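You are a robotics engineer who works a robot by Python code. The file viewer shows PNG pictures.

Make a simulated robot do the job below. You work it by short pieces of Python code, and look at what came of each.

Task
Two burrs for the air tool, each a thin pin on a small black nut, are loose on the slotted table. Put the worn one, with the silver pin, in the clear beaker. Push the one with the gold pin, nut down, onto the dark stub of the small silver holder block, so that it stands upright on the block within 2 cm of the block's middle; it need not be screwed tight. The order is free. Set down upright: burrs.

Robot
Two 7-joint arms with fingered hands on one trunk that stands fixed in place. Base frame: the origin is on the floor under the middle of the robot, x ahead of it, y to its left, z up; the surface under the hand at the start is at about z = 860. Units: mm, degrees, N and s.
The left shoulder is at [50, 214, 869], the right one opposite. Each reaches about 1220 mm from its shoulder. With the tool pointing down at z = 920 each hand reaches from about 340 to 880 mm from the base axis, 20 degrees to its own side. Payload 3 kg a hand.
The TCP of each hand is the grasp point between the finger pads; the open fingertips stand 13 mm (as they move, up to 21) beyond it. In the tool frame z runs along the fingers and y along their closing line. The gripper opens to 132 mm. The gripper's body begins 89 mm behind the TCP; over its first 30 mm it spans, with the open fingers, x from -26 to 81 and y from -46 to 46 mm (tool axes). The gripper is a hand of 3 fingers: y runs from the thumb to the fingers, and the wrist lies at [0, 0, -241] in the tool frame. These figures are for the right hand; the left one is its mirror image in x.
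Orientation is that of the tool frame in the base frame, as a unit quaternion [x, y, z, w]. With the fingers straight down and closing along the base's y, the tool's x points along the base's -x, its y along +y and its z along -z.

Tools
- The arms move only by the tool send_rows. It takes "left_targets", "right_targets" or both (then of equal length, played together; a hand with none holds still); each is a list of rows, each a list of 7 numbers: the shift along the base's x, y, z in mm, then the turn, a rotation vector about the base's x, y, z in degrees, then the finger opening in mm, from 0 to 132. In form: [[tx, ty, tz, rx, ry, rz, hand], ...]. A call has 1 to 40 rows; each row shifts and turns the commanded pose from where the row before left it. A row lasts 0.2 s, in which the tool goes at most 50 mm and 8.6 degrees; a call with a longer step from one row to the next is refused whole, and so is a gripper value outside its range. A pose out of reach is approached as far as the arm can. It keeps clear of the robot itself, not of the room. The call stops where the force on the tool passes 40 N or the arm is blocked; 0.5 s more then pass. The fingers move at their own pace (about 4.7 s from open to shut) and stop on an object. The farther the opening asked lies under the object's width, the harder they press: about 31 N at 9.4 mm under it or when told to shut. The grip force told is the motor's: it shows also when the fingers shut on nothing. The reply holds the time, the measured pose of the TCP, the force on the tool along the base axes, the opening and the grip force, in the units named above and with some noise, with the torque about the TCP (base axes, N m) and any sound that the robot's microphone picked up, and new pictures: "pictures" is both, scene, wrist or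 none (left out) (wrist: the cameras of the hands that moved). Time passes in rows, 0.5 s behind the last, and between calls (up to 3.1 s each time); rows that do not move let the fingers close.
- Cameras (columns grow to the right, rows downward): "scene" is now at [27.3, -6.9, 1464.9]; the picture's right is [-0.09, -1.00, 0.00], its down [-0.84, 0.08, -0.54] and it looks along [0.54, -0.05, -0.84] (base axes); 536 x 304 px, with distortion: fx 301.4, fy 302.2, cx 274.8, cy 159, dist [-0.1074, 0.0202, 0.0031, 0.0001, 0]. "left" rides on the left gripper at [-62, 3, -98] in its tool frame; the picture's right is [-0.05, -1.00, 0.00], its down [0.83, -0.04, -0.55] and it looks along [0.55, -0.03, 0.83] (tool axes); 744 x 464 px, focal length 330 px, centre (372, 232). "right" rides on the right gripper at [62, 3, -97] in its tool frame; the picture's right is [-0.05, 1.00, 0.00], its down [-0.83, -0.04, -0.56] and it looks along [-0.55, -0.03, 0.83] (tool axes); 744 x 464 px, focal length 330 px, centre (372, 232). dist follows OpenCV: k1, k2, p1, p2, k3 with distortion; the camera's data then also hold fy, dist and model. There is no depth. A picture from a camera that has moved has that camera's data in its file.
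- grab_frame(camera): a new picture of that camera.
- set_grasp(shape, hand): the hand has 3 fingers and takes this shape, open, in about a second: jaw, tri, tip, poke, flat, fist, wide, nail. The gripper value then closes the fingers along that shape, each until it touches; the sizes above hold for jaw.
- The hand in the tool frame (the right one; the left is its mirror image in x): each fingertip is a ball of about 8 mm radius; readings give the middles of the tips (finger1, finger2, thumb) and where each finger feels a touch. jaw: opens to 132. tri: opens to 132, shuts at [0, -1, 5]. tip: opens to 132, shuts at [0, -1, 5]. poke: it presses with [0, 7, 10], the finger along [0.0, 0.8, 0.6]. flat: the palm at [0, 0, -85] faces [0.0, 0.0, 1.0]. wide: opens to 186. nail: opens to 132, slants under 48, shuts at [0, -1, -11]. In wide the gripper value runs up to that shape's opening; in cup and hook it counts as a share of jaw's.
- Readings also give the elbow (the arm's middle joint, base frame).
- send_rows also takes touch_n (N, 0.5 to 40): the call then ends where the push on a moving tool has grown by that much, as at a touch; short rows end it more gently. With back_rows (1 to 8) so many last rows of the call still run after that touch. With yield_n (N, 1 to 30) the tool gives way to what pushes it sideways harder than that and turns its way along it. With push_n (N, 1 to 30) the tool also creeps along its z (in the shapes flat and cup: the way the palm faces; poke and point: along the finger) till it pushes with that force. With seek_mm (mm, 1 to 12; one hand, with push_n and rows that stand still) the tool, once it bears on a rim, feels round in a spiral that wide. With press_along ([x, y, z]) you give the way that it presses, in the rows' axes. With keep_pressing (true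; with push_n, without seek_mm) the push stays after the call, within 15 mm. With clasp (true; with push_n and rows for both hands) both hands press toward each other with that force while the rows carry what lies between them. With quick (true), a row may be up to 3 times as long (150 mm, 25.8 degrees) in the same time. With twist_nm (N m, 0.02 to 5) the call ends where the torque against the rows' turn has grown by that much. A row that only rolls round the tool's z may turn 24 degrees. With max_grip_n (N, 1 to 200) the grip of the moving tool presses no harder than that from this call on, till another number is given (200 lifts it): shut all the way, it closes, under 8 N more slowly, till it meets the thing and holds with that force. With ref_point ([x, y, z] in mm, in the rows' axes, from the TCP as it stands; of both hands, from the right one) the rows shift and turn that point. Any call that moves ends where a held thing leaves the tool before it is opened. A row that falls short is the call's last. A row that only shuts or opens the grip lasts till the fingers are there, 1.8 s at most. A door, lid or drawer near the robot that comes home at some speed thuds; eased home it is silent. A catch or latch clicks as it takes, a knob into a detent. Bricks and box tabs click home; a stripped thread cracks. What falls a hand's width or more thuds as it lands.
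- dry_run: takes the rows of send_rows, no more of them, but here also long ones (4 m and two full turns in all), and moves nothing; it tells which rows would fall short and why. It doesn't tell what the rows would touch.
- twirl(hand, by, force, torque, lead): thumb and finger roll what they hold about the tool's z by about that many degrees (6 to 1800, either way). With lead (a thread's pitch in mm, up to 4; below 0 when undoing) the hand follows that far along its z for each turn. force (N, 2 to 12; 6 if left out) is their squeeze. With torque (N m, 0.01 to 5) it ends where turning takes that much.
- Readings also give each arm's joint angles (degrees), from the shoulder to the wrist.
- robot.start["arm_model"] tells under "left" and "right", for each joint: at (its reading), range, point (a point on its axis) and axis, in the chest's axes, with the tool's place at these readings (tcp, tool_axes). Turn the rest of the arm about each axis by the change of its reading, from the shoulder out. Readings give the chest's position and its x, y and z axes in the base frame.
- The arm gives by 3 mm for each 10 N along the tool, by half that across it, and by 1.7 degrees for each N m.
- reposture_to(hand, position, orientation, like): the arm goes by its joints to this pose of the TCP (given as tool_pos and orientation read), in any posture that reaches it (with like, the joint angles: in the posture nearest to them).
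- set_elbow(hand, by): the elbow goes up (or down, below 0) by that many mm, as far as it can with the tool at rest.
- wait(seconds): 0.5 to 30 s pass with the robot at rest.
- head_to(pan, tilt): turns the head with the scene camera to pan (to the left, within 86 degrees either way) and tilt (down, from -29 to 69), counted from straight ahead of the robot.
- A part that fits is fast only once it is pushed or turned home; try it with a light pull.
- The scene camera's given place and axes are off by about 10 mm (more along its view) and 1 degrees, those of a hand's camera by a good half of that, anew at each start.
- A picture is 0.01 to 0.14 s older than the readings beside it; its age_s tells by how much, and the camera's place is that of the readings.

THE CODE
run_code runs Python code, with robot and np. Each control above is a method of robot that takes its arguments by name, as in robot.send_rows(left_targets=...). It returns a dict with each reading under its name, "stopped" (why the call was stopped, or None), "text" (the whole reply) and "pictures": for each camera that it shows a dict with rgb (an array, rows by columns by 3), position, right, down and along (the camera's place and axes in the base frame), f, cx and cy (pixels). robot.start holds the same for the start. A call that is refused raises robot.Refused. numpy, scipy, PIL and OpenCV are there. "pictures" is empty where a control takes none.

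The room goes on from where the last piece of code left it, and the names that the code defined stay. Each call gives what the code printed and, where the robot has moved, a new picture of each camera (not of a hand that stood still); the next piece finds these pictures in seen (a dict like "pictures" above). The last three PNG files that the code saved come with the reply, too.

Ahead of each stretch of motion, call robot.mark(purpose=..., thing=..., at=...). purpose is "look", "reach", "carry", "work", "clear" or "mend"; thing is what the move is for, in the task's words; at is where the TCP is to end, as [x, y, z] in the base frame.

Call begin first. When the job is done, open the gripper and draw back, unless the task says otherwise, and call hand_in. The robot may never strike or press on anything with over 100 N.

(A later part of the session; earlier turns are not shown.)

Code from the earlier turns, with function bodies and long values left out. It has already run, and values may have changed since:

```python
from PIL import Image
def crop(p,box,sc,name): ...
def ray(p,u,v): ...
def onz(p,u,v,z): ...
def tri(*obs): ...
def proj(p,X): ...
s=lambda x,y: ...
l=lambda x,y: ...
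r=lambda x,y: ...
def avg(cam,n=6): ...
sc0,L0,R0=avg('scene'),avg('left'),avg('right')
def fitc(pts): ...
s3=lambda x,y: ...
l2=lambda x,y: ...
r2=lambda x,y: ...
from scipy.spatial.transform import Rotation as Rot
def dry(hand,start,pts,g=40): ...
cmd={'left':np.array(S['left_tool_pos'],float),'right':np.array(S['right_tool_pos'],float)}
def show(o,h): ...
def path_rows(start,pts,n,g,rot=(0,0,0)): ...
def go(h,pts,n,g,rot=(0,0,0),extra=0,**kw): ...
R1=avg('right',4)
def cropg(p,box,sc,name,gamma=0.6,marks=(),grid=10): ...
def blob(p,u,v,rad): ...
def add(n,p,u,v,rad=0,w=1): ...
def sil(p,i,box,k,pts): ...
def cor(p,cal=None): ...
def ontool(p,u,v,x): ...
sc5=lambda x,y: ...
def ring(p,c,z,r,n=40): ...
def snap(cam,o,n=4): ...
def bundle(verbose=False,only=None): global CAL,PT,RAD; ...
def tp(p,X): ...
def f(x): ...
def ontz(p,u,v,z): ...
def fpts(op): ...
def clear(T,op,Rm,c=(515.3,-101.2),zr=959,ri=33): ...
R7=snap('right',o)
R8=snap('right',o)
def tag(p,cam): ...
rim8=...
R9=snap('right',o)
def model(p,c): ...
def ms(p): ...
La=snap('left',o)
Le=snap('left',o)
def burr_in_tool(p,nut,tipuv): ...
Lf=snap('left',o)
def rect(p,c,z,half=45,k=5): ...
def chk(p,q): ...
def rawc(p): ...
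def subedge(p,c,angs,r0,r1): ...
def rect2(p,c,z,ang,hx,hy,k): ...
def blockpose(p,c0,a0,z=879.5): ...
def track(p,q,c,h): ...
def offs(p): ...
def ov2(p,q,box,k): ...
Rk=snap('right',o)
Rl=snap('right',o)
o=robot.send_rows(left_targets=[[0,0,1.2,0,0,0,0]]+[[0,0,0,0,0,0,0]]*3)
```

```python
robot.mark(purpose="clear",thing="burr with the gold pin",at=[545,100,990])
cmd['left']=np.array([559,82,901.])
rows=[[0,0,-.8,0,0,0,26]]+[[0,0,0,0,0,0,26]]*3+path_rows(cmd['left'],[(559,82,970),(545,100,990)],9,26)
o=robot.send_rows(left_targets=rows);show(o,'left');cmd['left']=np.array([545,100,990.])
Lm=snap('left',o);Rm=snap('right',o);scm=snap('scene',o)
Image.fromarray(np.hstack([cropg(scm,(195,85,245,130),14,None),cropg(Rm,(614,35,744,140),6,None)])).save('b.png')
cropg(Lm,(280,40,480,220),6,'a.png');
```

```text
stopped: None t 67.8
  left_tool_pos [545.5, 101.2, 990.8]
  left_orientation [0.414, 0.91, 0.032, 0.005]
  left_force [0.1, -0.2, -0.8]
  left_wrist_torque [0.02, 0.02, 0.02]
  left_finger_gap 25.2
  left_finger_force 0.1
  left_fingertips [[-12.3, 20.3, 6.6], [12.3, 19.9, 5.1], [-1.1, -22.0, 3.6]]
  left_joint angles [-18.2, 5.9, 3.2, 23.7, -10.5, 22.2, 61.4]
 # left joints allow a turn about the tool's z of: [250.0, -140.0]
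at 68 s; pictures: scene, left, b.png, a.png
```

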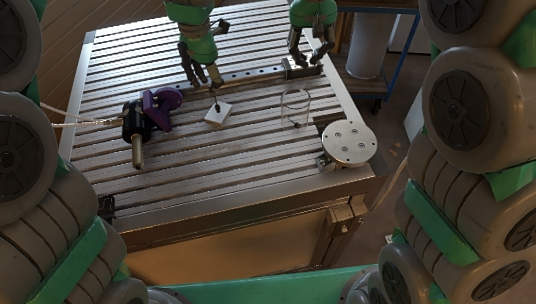

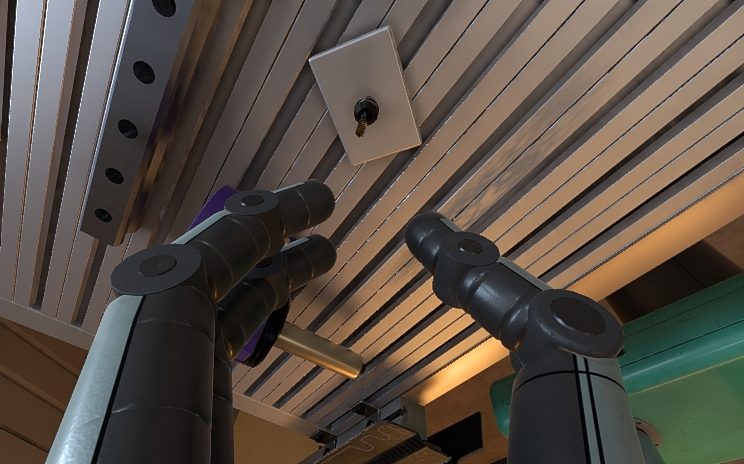

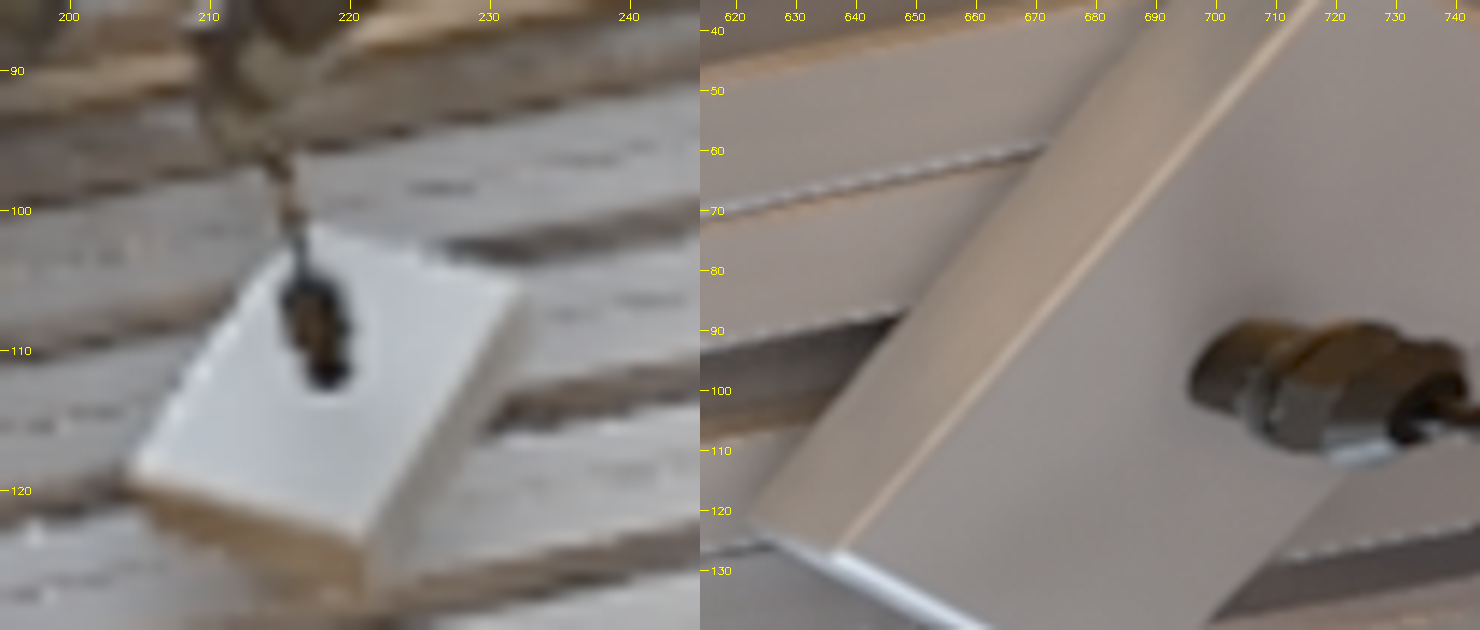

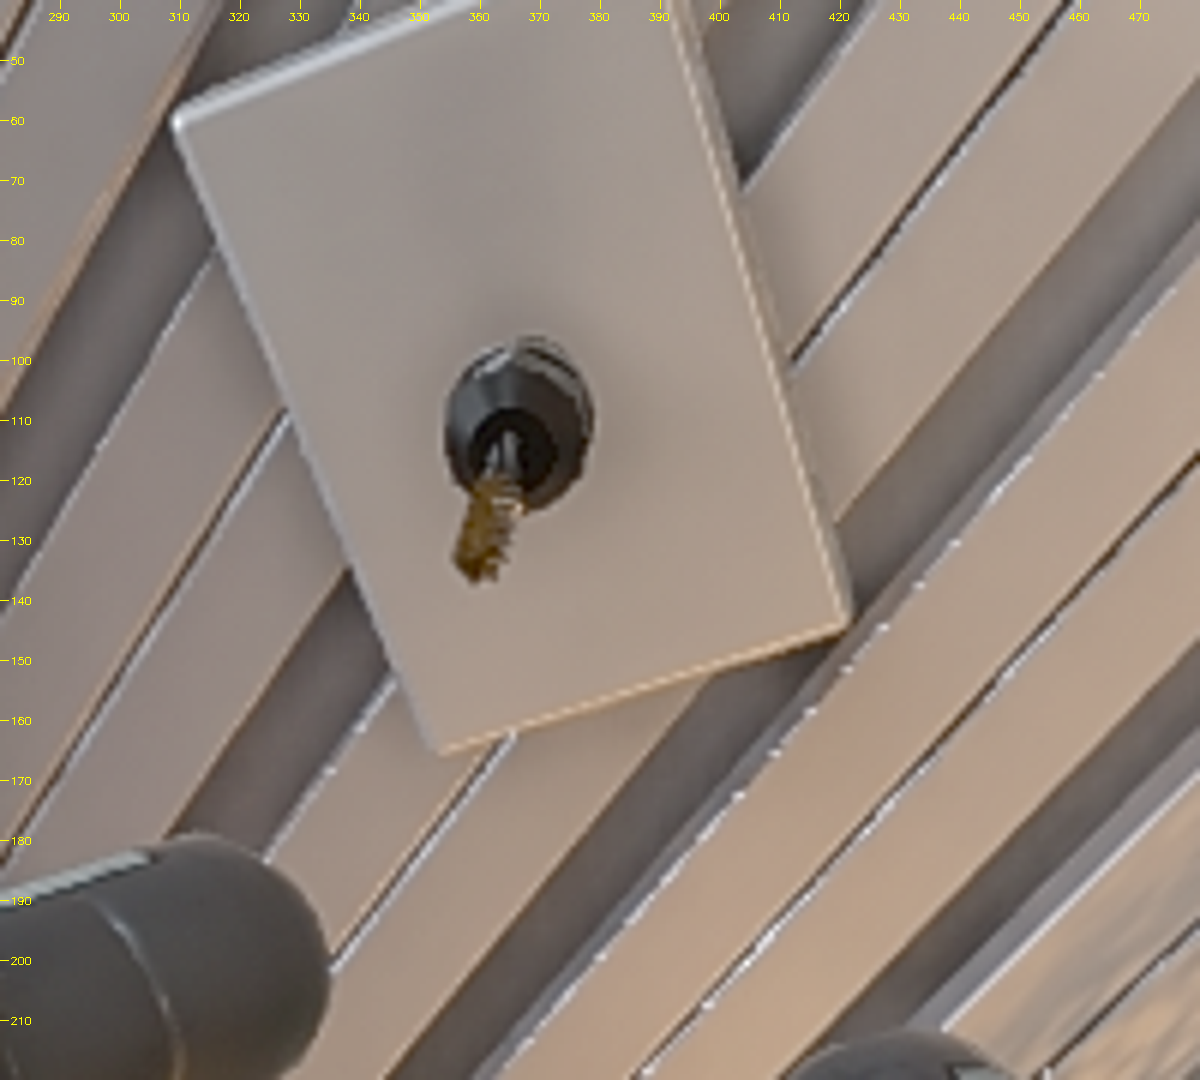

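```python
C=np.array([onz(cor(Lm),u,v,879.5) for u,v in[(309.3,60),(353.2,165.3),(421.3,143.7),(388,26.5)]]);print(C.round(1))
cb=C.mean(0);dl=(C[0]-C[1]+C[3]-C[2])/2;ds=(C[0]-C[3]+C[1]-C[2])/2
print(cb,np.linalg.norm(dl),np.linalg.norm(ds),np.degrees(np.arctan2(dl[1],dl[0])),np.degrees(np.arctan2(ds[1],ds[0])))
print('nut top',onz(cor(Lm),365.3,115.3,901.5),'tip',onz(cor(Lm),359.7,133,934.5))
print(np.degrees(np.arctan2(Lm['tR'][1,1],Lm['tR'][0,1])))
print('purple',[onz(cor(Le),u,v,z).round(0) for u,v,z in[(157,268,865),(157,268,900),(70,193,900),(70,193,930)]])
print(tri((cor(Le),73,236),(cor(Lf),119,274)),tri((cor(Le),70,193),(cor(Lf),119,243)),tri((cor(Le),157,268),(cor(sc0),171,128)))
```

```text
[[607.3  98.4 879.5]
 [546.9 127.7 879.5]
 [526.   85.6 879.5]
 [586.7  55.8 879.5]]
[566.70090938  91.8975843  879.5       ] 67.40716082866842 47.136200502377704 -26.03242131588918 63.845095481588054
nut top [566.22441532  92.80562286 901.5       ] tip [566.55675819  92.54091287 934.5       ]
41.03939133444298
purple [array([529., 215., 865.]), array([545., 178., 900.]), array([587., 183., 900.]), array([590., 149., 930.])]
(array([565. , 228.7, 874.7]), [0.7, 0.7]) (array([584.8, 198.1, 885.8]), [0.5, 0.5]) (array([531. , 214.2, 869.3]), [2.7, 2.7])
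at 68 s; pictures: none, as the robot has not moved
```

```python
def down(yaw):return (Rot.from_euler('z',yaw-90,degrees=True)*Rot.from_quat([0,1,0,0])).as_matrix()
rv=np.degrees(Rot.from_matrix(down(63.9)@Lm['tR'].T).as_rotvec());print(rv)
robot.mark(purpose="mend",thing="small silver holder block",at=[566.9,92.4,876])
o=go('left',[(566.9,92.4,965),(566.9,92.4,876)],14,66,rot=rv)
Ln=snap('left',o)
cropg(Ln,(200,90,560,370),4,'a.png',grid=20);
```

```text
[-3.50143257  1.57075031 22.82358753]
stopped: None t 70.9
  left_tool_pos [566.9, 93.6, 877.7]
  left_orientation [0.226, 0.974, -0.004, -0.003]
  left_force [0.9, 0.1, 0.0]
  left_wrist_torque [-0.02, 0.02, 0.03]
  left_finger_gap 65.4
  left_finger_force 0.0
  left_fingertips [[-12.2, 41.0, 5.5], [12.5, 39.7, 6.4], [0.1, -41.8, 3.7]]
  left_joint angles [-14.0, 9.7, 1.3, 24.8, -2.6, 17.4, 78.2]
 # left joints allow a turn about the tool's z of: [270.0, -120.0]
at 71 s; pictures: scene, left, a.png
```

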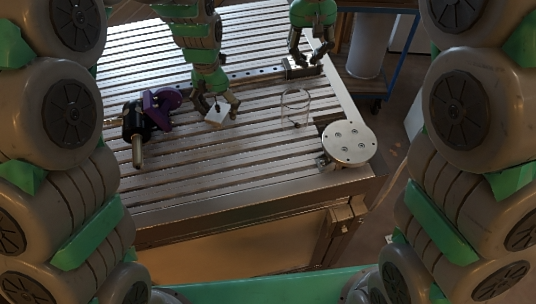

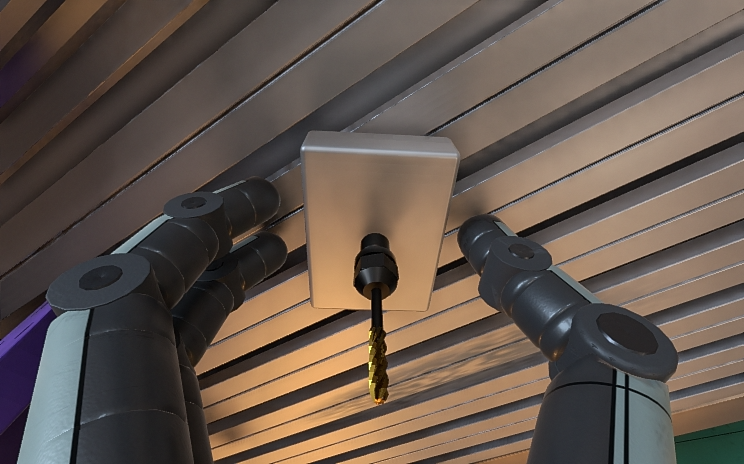

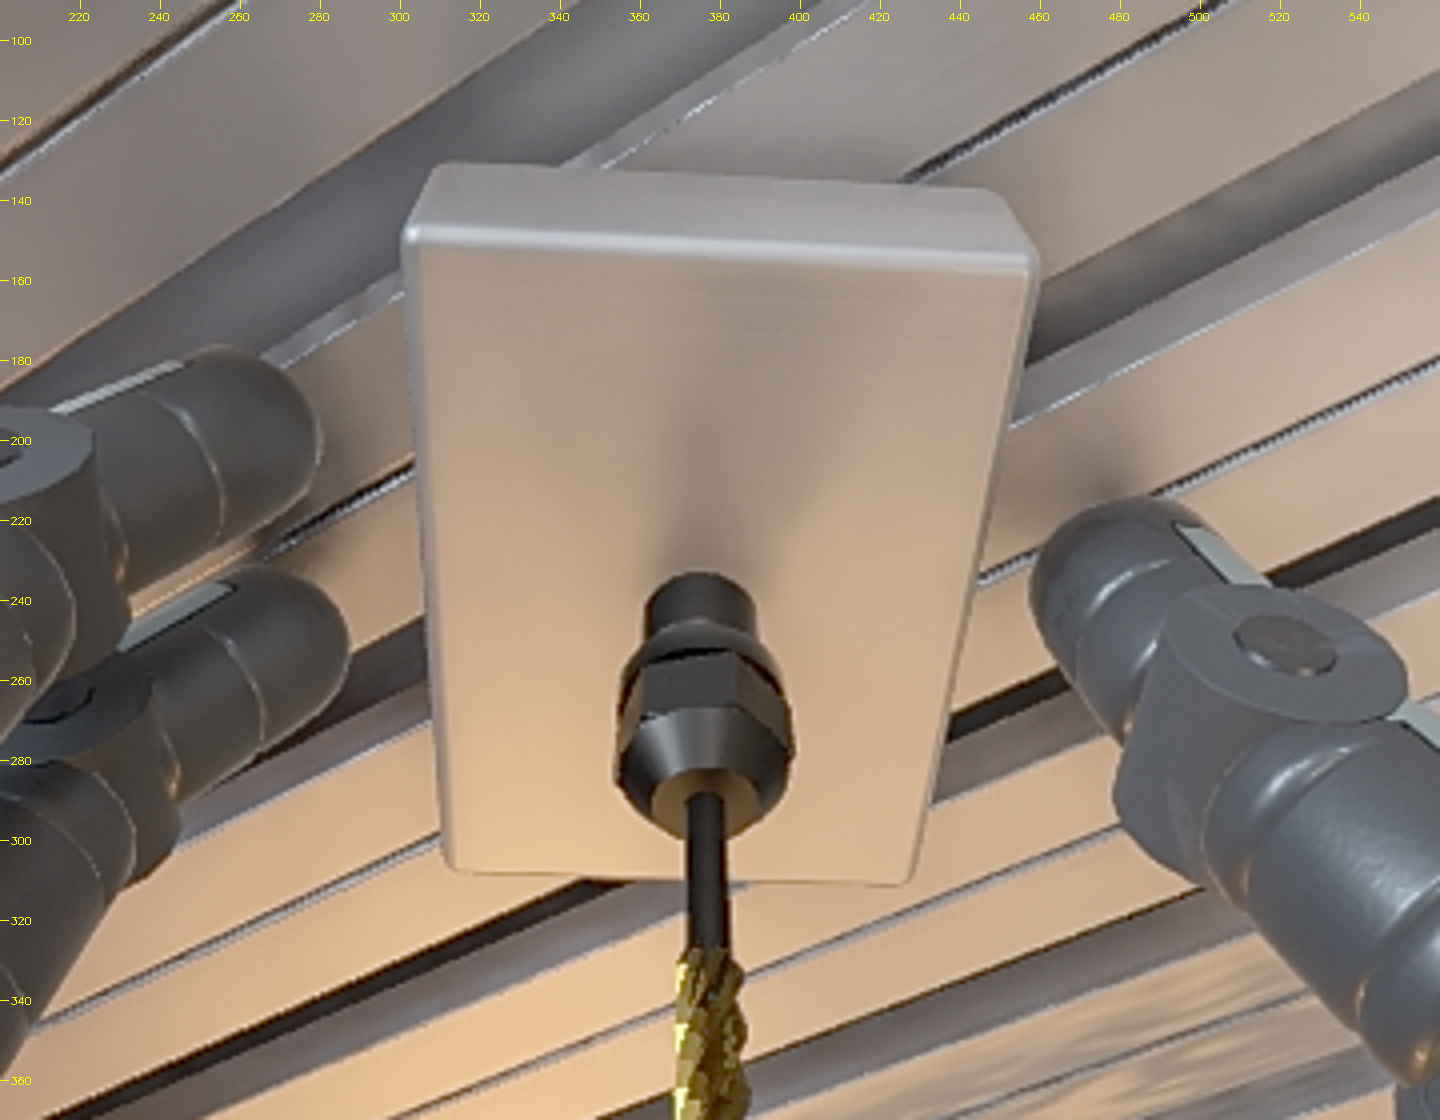

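```python
o=robot.send_rows(left_targets=[[0,-.5,-.5,0,0,0,52],[0,0,0,0,0,0,38],[0,0,0,0,0,0,38]],max_grip_n=8);show(o,'left')
cmd['left']+= [0,-.5,-.5]
if o['left_finger_force']>4 and o['left_finger_gap']>42:
    robot.mark(purpose="mend",thing="small silver holder block",at=[562,85.5,875.5])
    o=go('left',[(565.5,90,877.5),(563,87,877.5),(562,85.5,875.3)],12,38,rot=(0,0,-55),extra=2)
Lo=snap('left',o)
Image.fromarray(ov2(Ln,Lo,(280,120,480,420),4)).save('a.png')
```

```text
stopped: None t 72.5
  left_tool_pos [567.4, 92.7, 875.6]
  left_orientation [0.226, 0.974, -0.004, -0.003]
  left_force [-0.7, -0.6, 0.2]
  left_mean force [-0.2, -0.13, -0.3]
  left_wrist_torque [0.0, 0.01, 0.0]
  left_finger_gap 46.4
  left_finger_force 7.7
  left_fingertips [[-12.0, 31.3, 5.7], [12.3, 30.7, 5.0], [0.4, -31.9, 4.4]]
  left_touch [[-12.6, 24.8, 4.3], [12.2, 25.5, 5.1], [0.0, -24.4, 4.1]]
  left_joint angles [-14.0, 9.7, 1.4, 24.8, -2.6, 17.3, 78.1]
 # left joints allow a turn about the tool's z of: [270.0, -120.0]
stopped: None t 75.4
  left_tool_pos [563.3, 86.0, 876.1]
  left_orientation [0.649, 0.761, -0.003, -0.002]
  left_force [0.4, -1.3, 1.3]
  left_mean force [-0.33, -0.3, 0.27]
  left_wrist_torque [0.0, -0.03, -0.01]
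  left_finger_gap 46.8
  left_finger_force 7.9
  left_fingertips [[-12.0, 31.3, 5.7], [12.3, 30.7, 5.0], [0.4, -31.9, 4.4]]
  left_touch [[-11.9, 24.5, 5.2], [10.6, 24.8, 4.3], [-0.1, -24.4, 4.4]]
  left_joint angles [-21.5, 9.3, 9.4, 24.9, -20.9, 17.8, 34.3]
 # left joints allow a turn about the tool's z of: [220.0, -170.0]
at 75 s; pictures: scene, left, a.png
```

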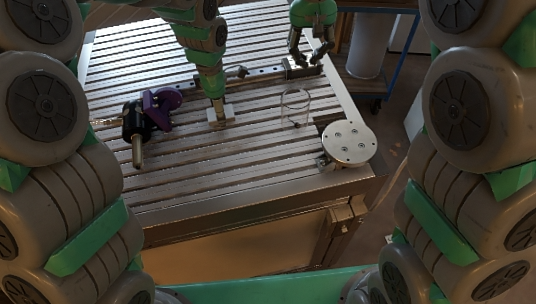

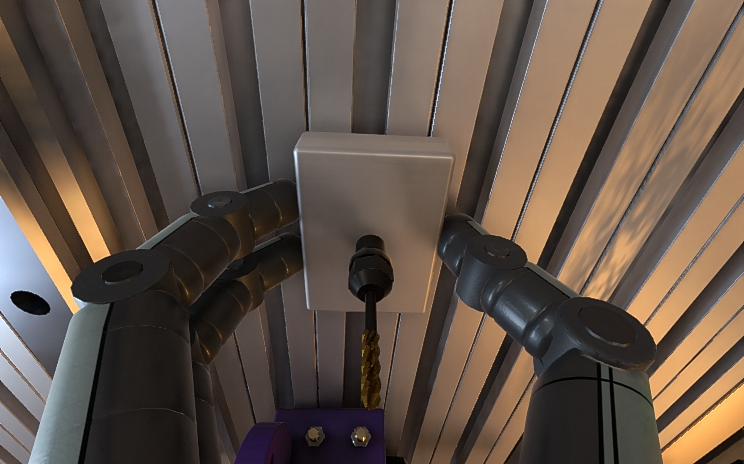

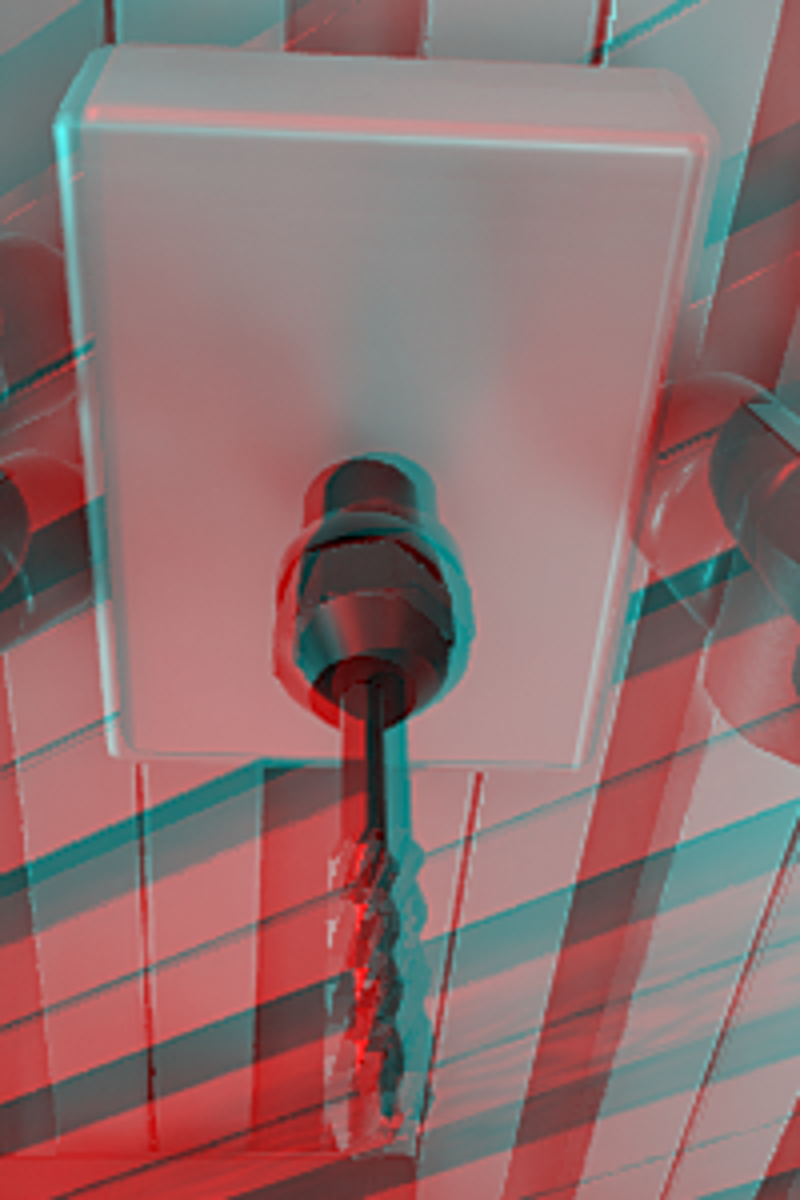

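```python
robot.mark(purpose="clear",thing="small silver holder block",at=[510,150,1040])
rows=[[0,0,0,0,0,0,62]]+path_rows(cmd['left'],[(562,85.5,1000),(510,150,1040)],17,132,rot=(0,0,91))
print(robot.dry_run(left_targets=rows)['text'])
o=robot.send_rows(left_targets=rows);show(o,'left');cmd['left']=np.array([510,150,1040.])
Lp=snap('left',o);Rp=snap('right',o);scp=snap('scene',o)
Image.fromarray(np.hstack([ov2(sc0,scp,(195,85,245,130),14),ov2(R9,Rp,(614,35,744,140),6)])).save('b.png')
cropg(Lp,(560,60,744,220),7,'a.png');
```

```text
every row is in reach
left fingertips at the last pose, as now bent (base frame): [[517.0, 183.0, 1035.0], [493.0, 179.0, 1035.0], [516.0, 119.0, 1036.0]]
stopped: None t 80.2
  left_tool_pos [512.3, 151.6, 1039.3]
  left_orientation [-0.086, 0.996, -0.002, 0.001]
  left_force [-0.6, 0.3, 0.3]
  left_wrist_torque [0.0, 0.01, -0.01]
  left_finger_gap 131.9
  left_finger_force 0.0
  left_fingertips [[-11.3, 74.4, 5.8], [12.3, 73.5, 5.4], [-0.6, -76.3, 4.6]]
  left_joint angles [-5.9, 3.6, -1.6, 23.8, 3.7, 24.6, 105.3]
 # left joints allow a turn about the tool's z of: [310.0, -90.0]
at 80 s; pictures: scene, left, b.png, a.png
```

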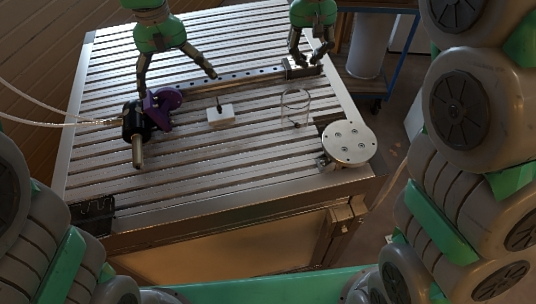

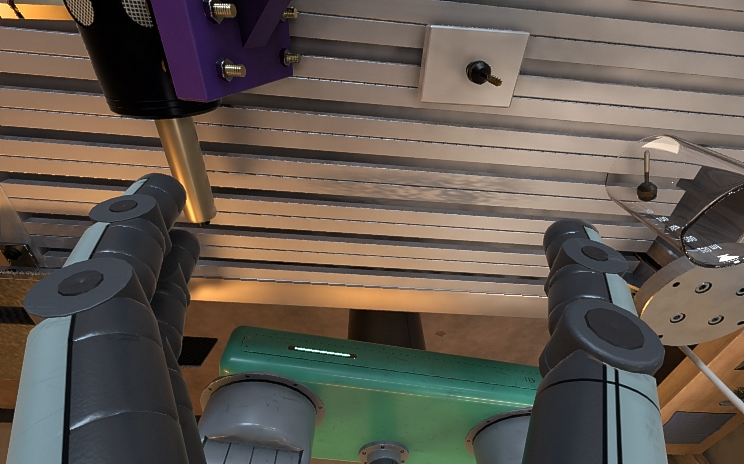

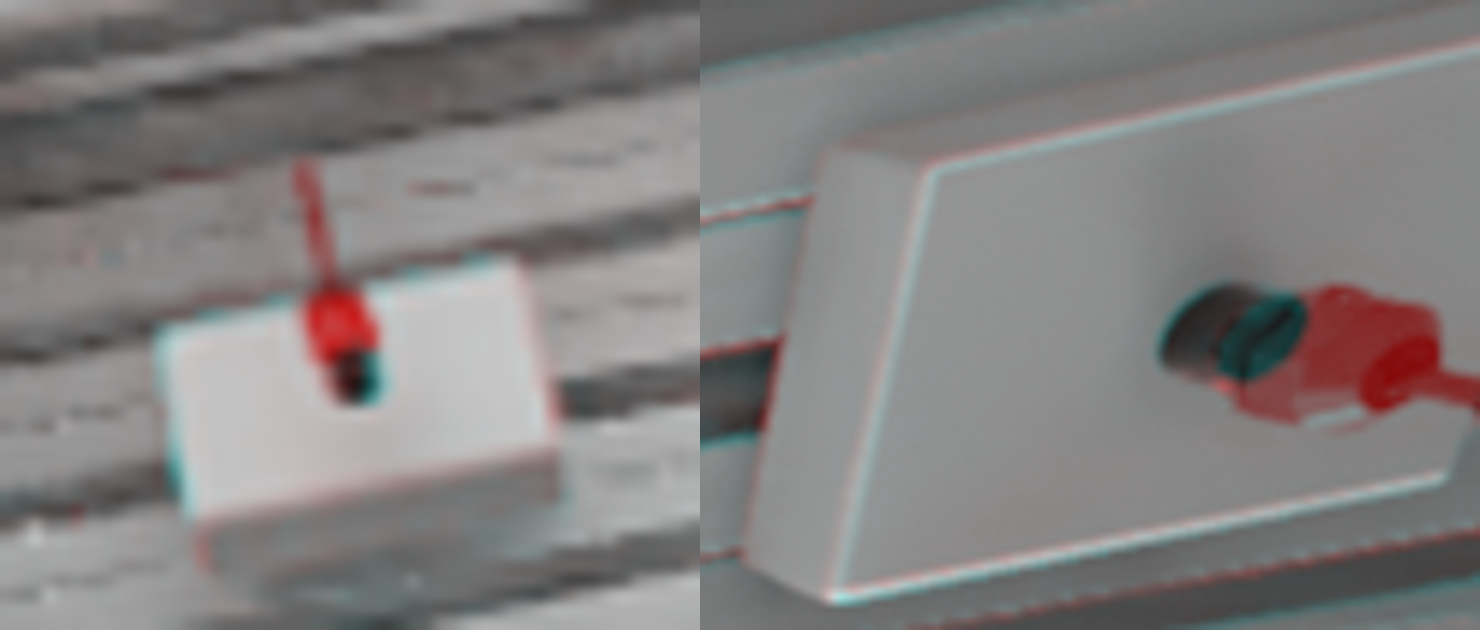

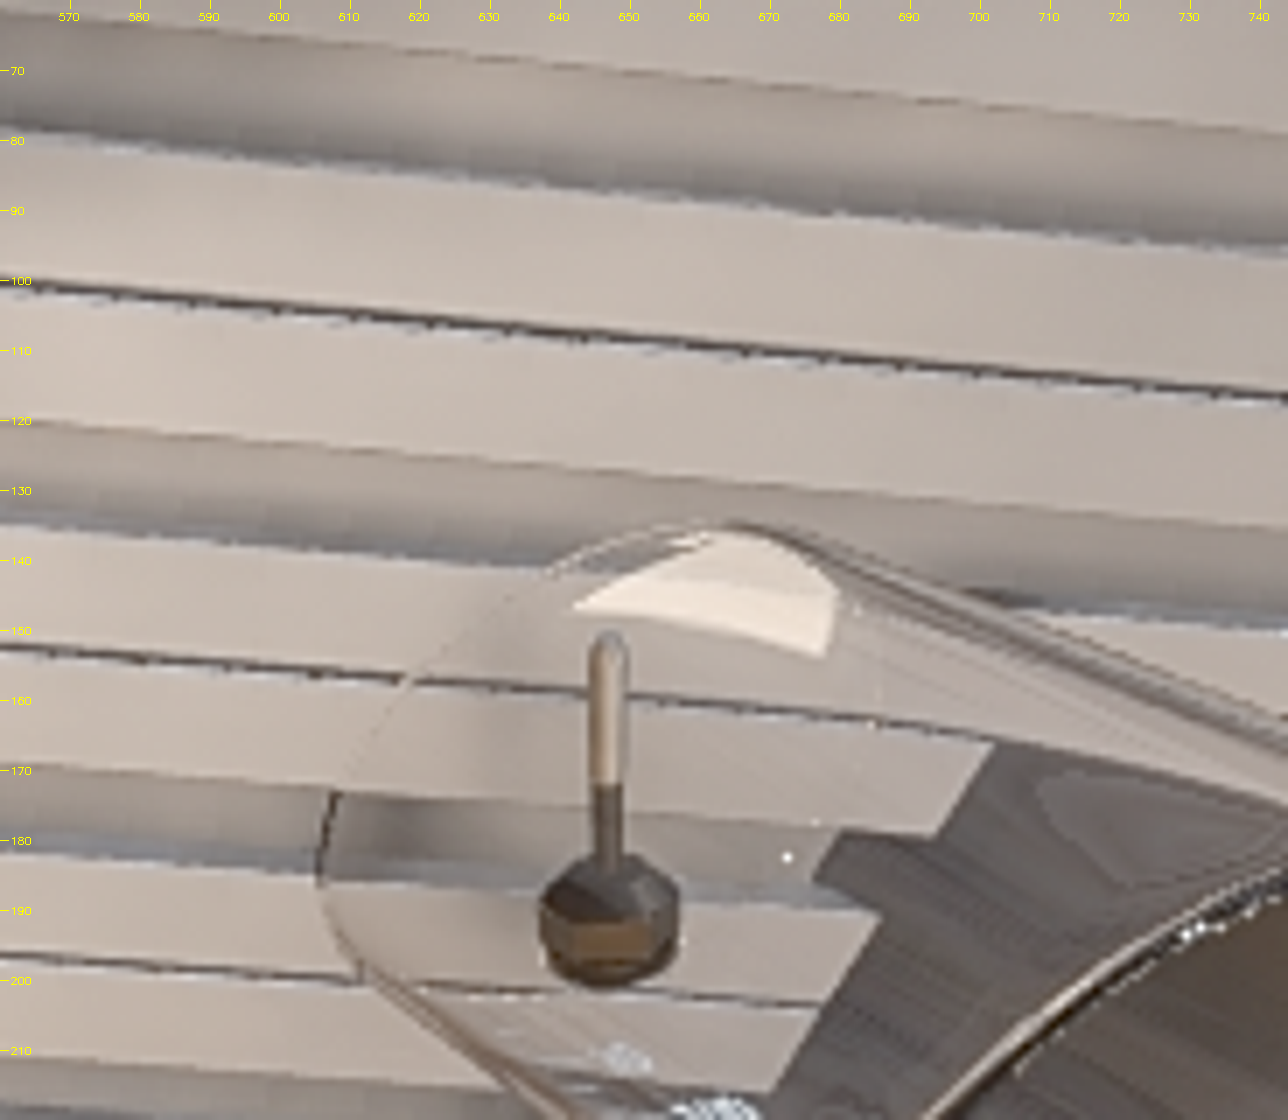

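```python
for n,a,b in(('tip',(448.5,62),(647,151)),('sil',(431,34.6),(646.8,171)),('cone',(419,17.5),(647,184)),('tablecorner',(344.5,64.3),(702.5,166.3)),('tc2',(335,20),(686,190.5))):
    print(n,tri((cor(Rp),*a),(cor(Lp),*b)))
print('bracket',[onz(cor(R1),u,v,864).round(0) for u,v in[(236,85),(257,137)]],onz(cor(R1),216,150,885).round(0))
dc=np.mean([PT[k] for k in('h1','h2','h3','h4')],0);print('disc',dc,fitc([onz(cor(L0),372+x/4,y/4,909) for x,y in[(985,460),(1040,300),(1180,170),(1310,132),(1440,190),(1460,300),(1390,450),(1040,565)]])[:2])
# thumb joints from the left camera's pictures (mirror hand, same sizes)
def ontoolL(p,u,v,x):return ontool(p,u,v,x)
for p,g_,d_,q_ in((Lp,132,(600,256),(617,336)),(Ln,65,(521,254),(625,341)),(Lo,47,(497,253),(605,333)),(La,21,(465,248),(570,320))):
    print(g_,ontoolL(p,*d_,-10),ontoolL(p,*q_,-11))
cropg(scp,(125,0,235,95),10,'a.png',marks=[proj(cor(scp),Lp['tp']+Lp['tR']@np.array(v)) for v in[(0,-75.5,4),(0,-70.4,-17.5),(0,-57.6,-49),(0,-37.4,-79),(0,-28,-93),(0,0,-85)]]);
```

```text
tip (array([536.4, -81.7, 870.6]), [0.1, 0.1])
sil (array([520.2, -94.1, 869.9]), [0.3, 0.3])
cone (array([ 510. , -102.1,  870.5]), [0.1, 0.1])
tablecorner (array([ 534.1, -152.6,  858.3]), [1.1, 1.1])
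tc2 (array([ 508.5, -156.5,  857.1]), [0.1, 0.1])
bracket [array([ 366., -141.,  864.]), array([ 401., -136.,  864.])] [ 402. -158.  885.]
disc [ 416.33946147 -216.22399832  908.13036836] (array([ 416.9, -215.2]), np.float64(64.3))
132 [-10.  -67.9 -19.8] [-11.  -52.8 -50.7]
65 [-10.  -43.6 -20.3] [-11.  -53.7 -52. ]
47 [-10.  -36.4 -20.2] [-11.  -50.5 -50. ]
21 [-10.  -27.3 -18.3] [-11.  -44.5 -46.5]
at 80 s; pictures: a.png
```

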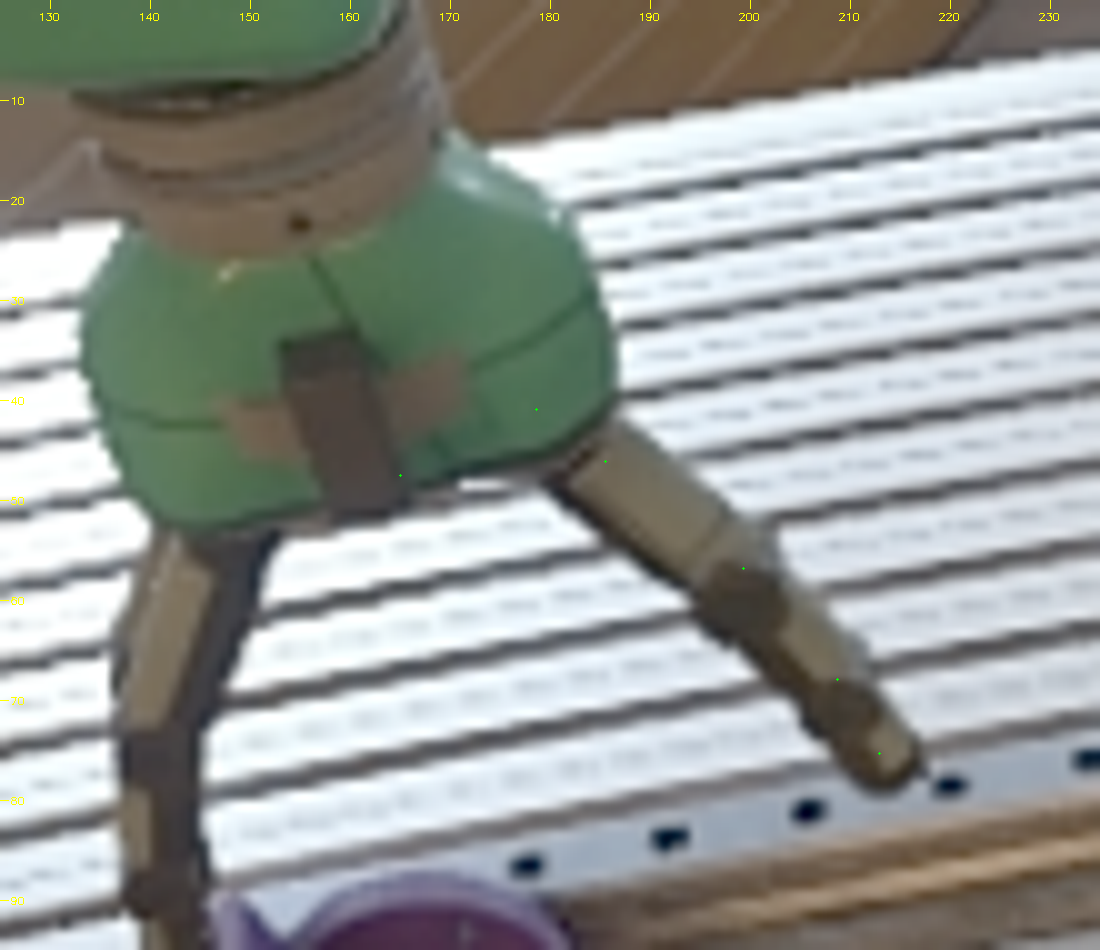

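```python
rim7=[(220+x/4,50+y/4) for x,y in [(201,610),(220,523),(268,428),(350,350),(450,295),(560,258),(660,251),(780,268),(880,313),(400,978),(500,1015),(620,1028),(740,1015),(830,977)]]
c7=fitc([onz(cor(R7),u,v,957) for u,v in rim7]);c8=fitc([onz(cor(R8),u,v,957) for u,v in rim8]);print(c7[:2],c8[:2],R8['tp'])
for ri in(33,32,31,30):
    slack=ri+np.sqrt(ri**2-6.85**2)-47.5
    print(ri,'finger clearance at release',round(clear(R8['tp'],4.8,R8['tR'],c=c8[0],zr=957.5,ri=ri),1),'free length',round(slack,1),'thumb contact angle',round(np.degrees(np.arccos(np.clip((slack-9.3-1)/9.3,-1,1)))))
C=np.array([onz(cor(Lp),u,v,879.5) for u,v in[(429,25),(529,32),(508,106),(421,100)]]);cb=C.mean(0)
print('block',cb.round(1),np.degrees(np.arctan2(*(C[0]-C[3]+C[1]-C[2])[1::-1])).round(1))
a=cropg(Lp,(455,50,515,100),12,None);b=cropg(scp,(205,90,235,115),24,None);Image.fromarray(np.hstack([a,b])).save('a.png')
```

```text
(array([ 516.8, -103.1]), np.float64(34.4)) (array([ 516.5, -103. ]), np.float64(34.2)) [ 513.0562667  -105.21083427  957.28370081]
33 finger clearance at release 2.0 free length 17.8 thumb contact angle 36
32 finger clearance at release 1.2 free length 15.8 thumb contact angle 54
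31 finger clearance at release 0.5 free length 13.7 thumb contact angle 68
30 finger clearance at release -0.3 free length 11.7 thumb contact angle 81
block [563.6  89.4 879.5] 9.8
at 80 s; pictures: a.png
```

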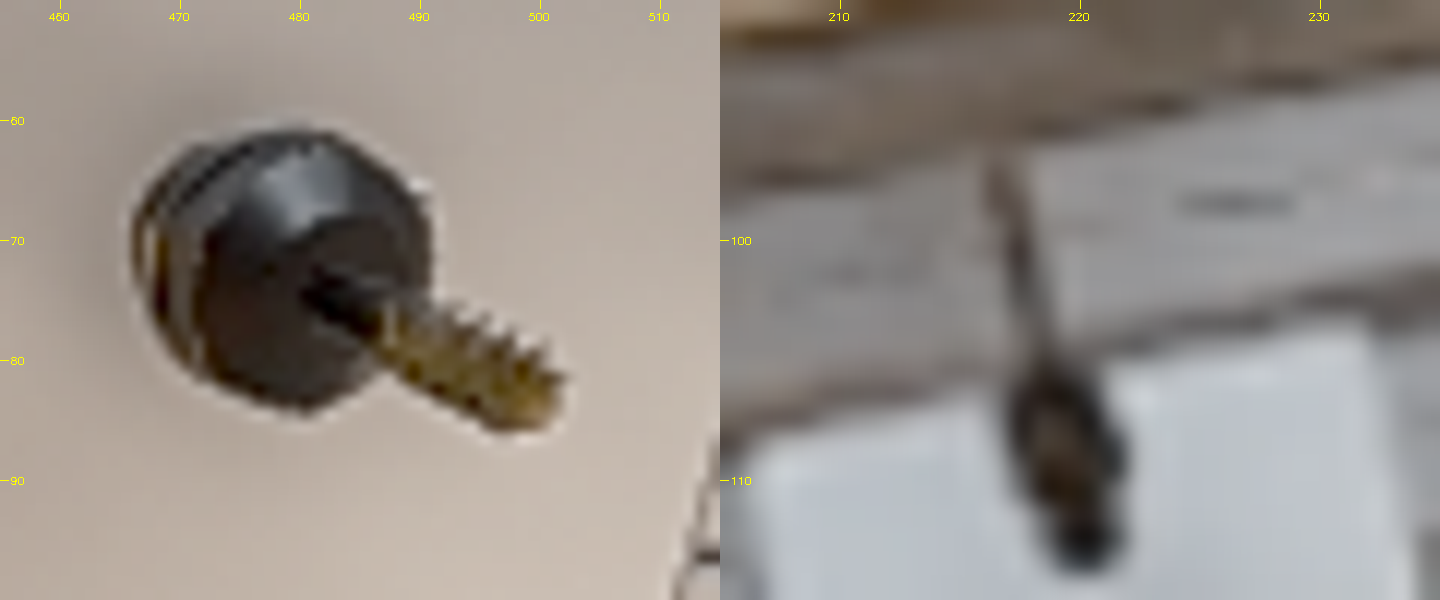

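```python
robot.mark(purpose="clear",thing="clear beaker",at=[510,-190,1130])
o=go('right',[(510,-190,1130)],14,90)
Rq=snap('right',o);Lq=snap('left',o);scq=snap('scene',o)
Image.fromarray(ov2(sc0,scq,(110,50,385,200),5)).save('a.png')
cropg(scq,(180,60,380,200),6,'b.png',gamma=.9,grid=0);
```

```text
stopped: None t 83.3
  right_tool_pos [509.0, -190.7, 1129.9]
  right_orientation [0.0, 1.0, 0.001, -0.001]
  right_force [-0.2, -0.3, 0.1]
  right_wrist_torque [-0.01, 0.04, -0.01]
  right_finger_gap 89.7
  right_finger_force 0.1
  right_fingertips [[12.4, 52.5, 6.7], [-12.4, 52.7, 5.9], [0.3, -54.3, 3.8]]
  right_joint angles [-5.7, 3.2, 2.0, 19.8, -3.9, 30.4, -85.0]
 # right joints allow a turn about the tool's z of: [290.0, -100.0]
at 83 s; pictures: scene, right, a.png, b.png
```

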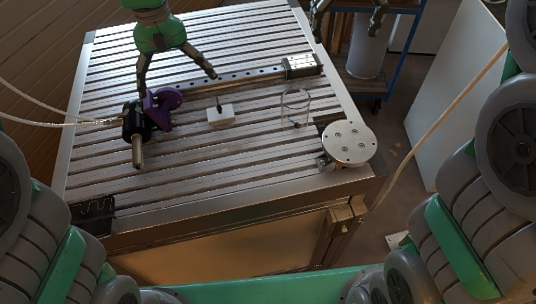

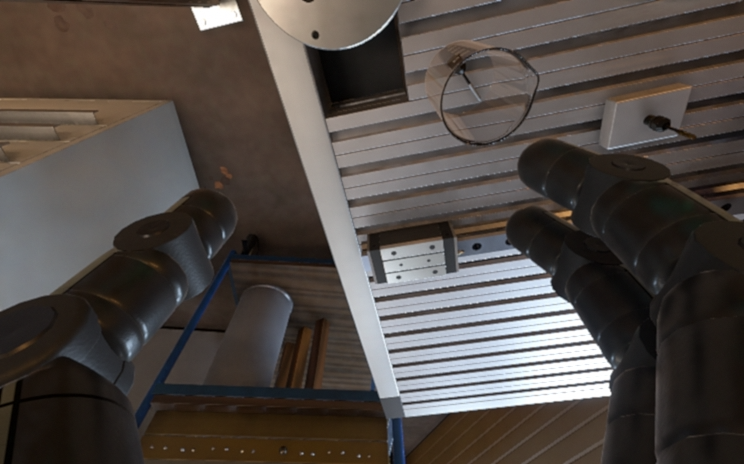

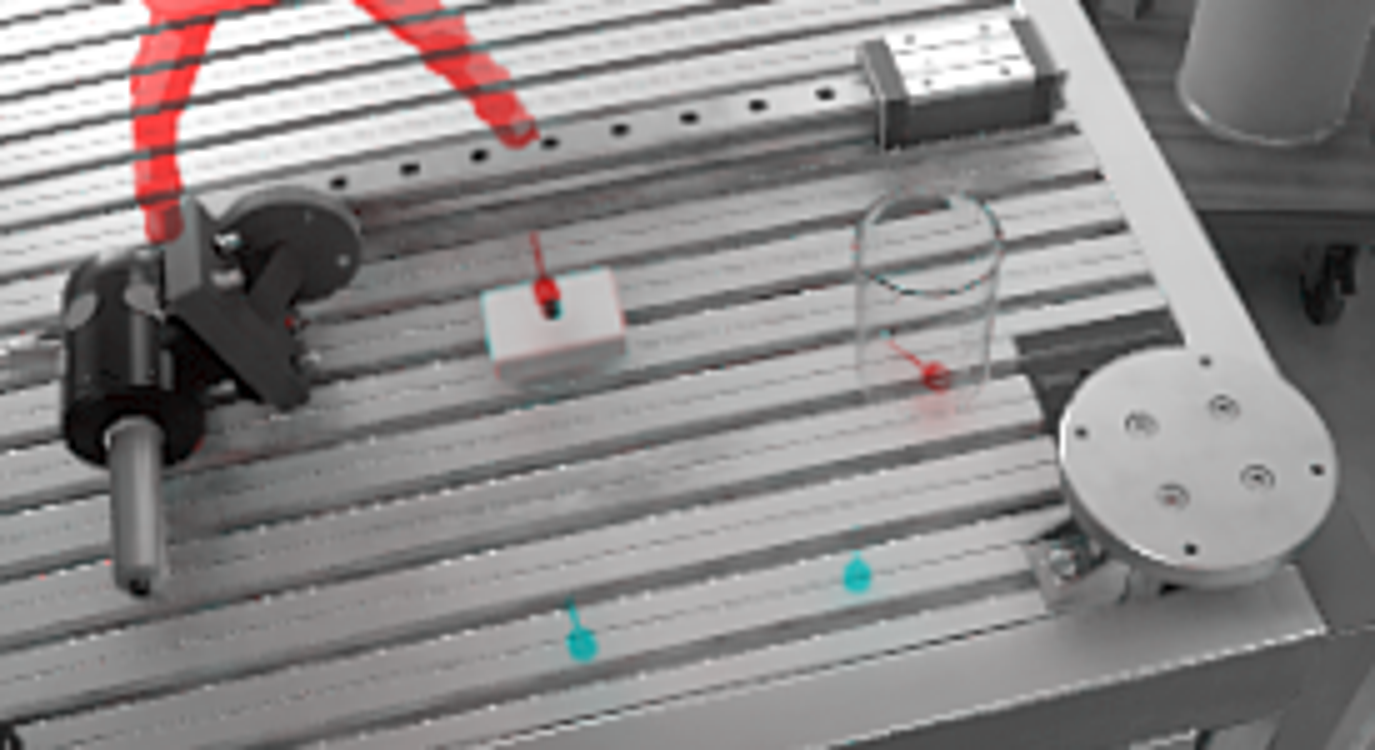

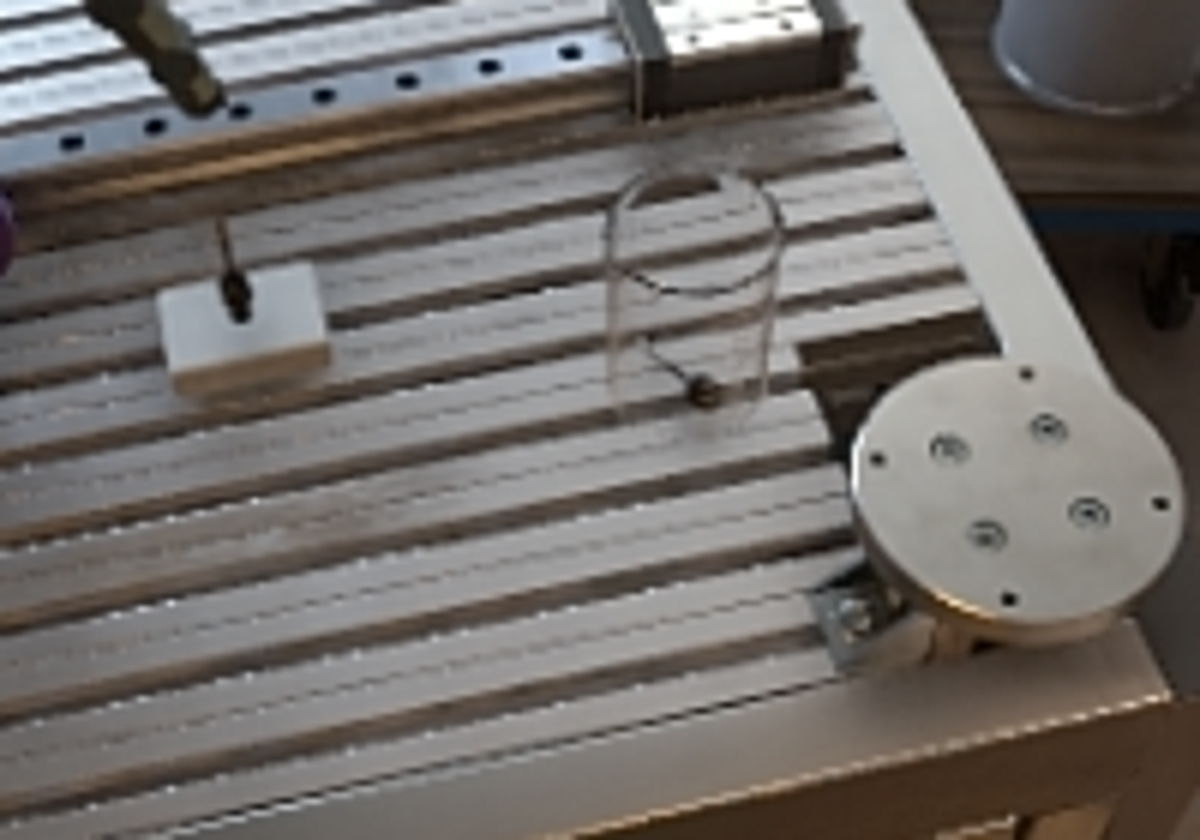

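Request:
hand_in()

```text
Handed in.
```

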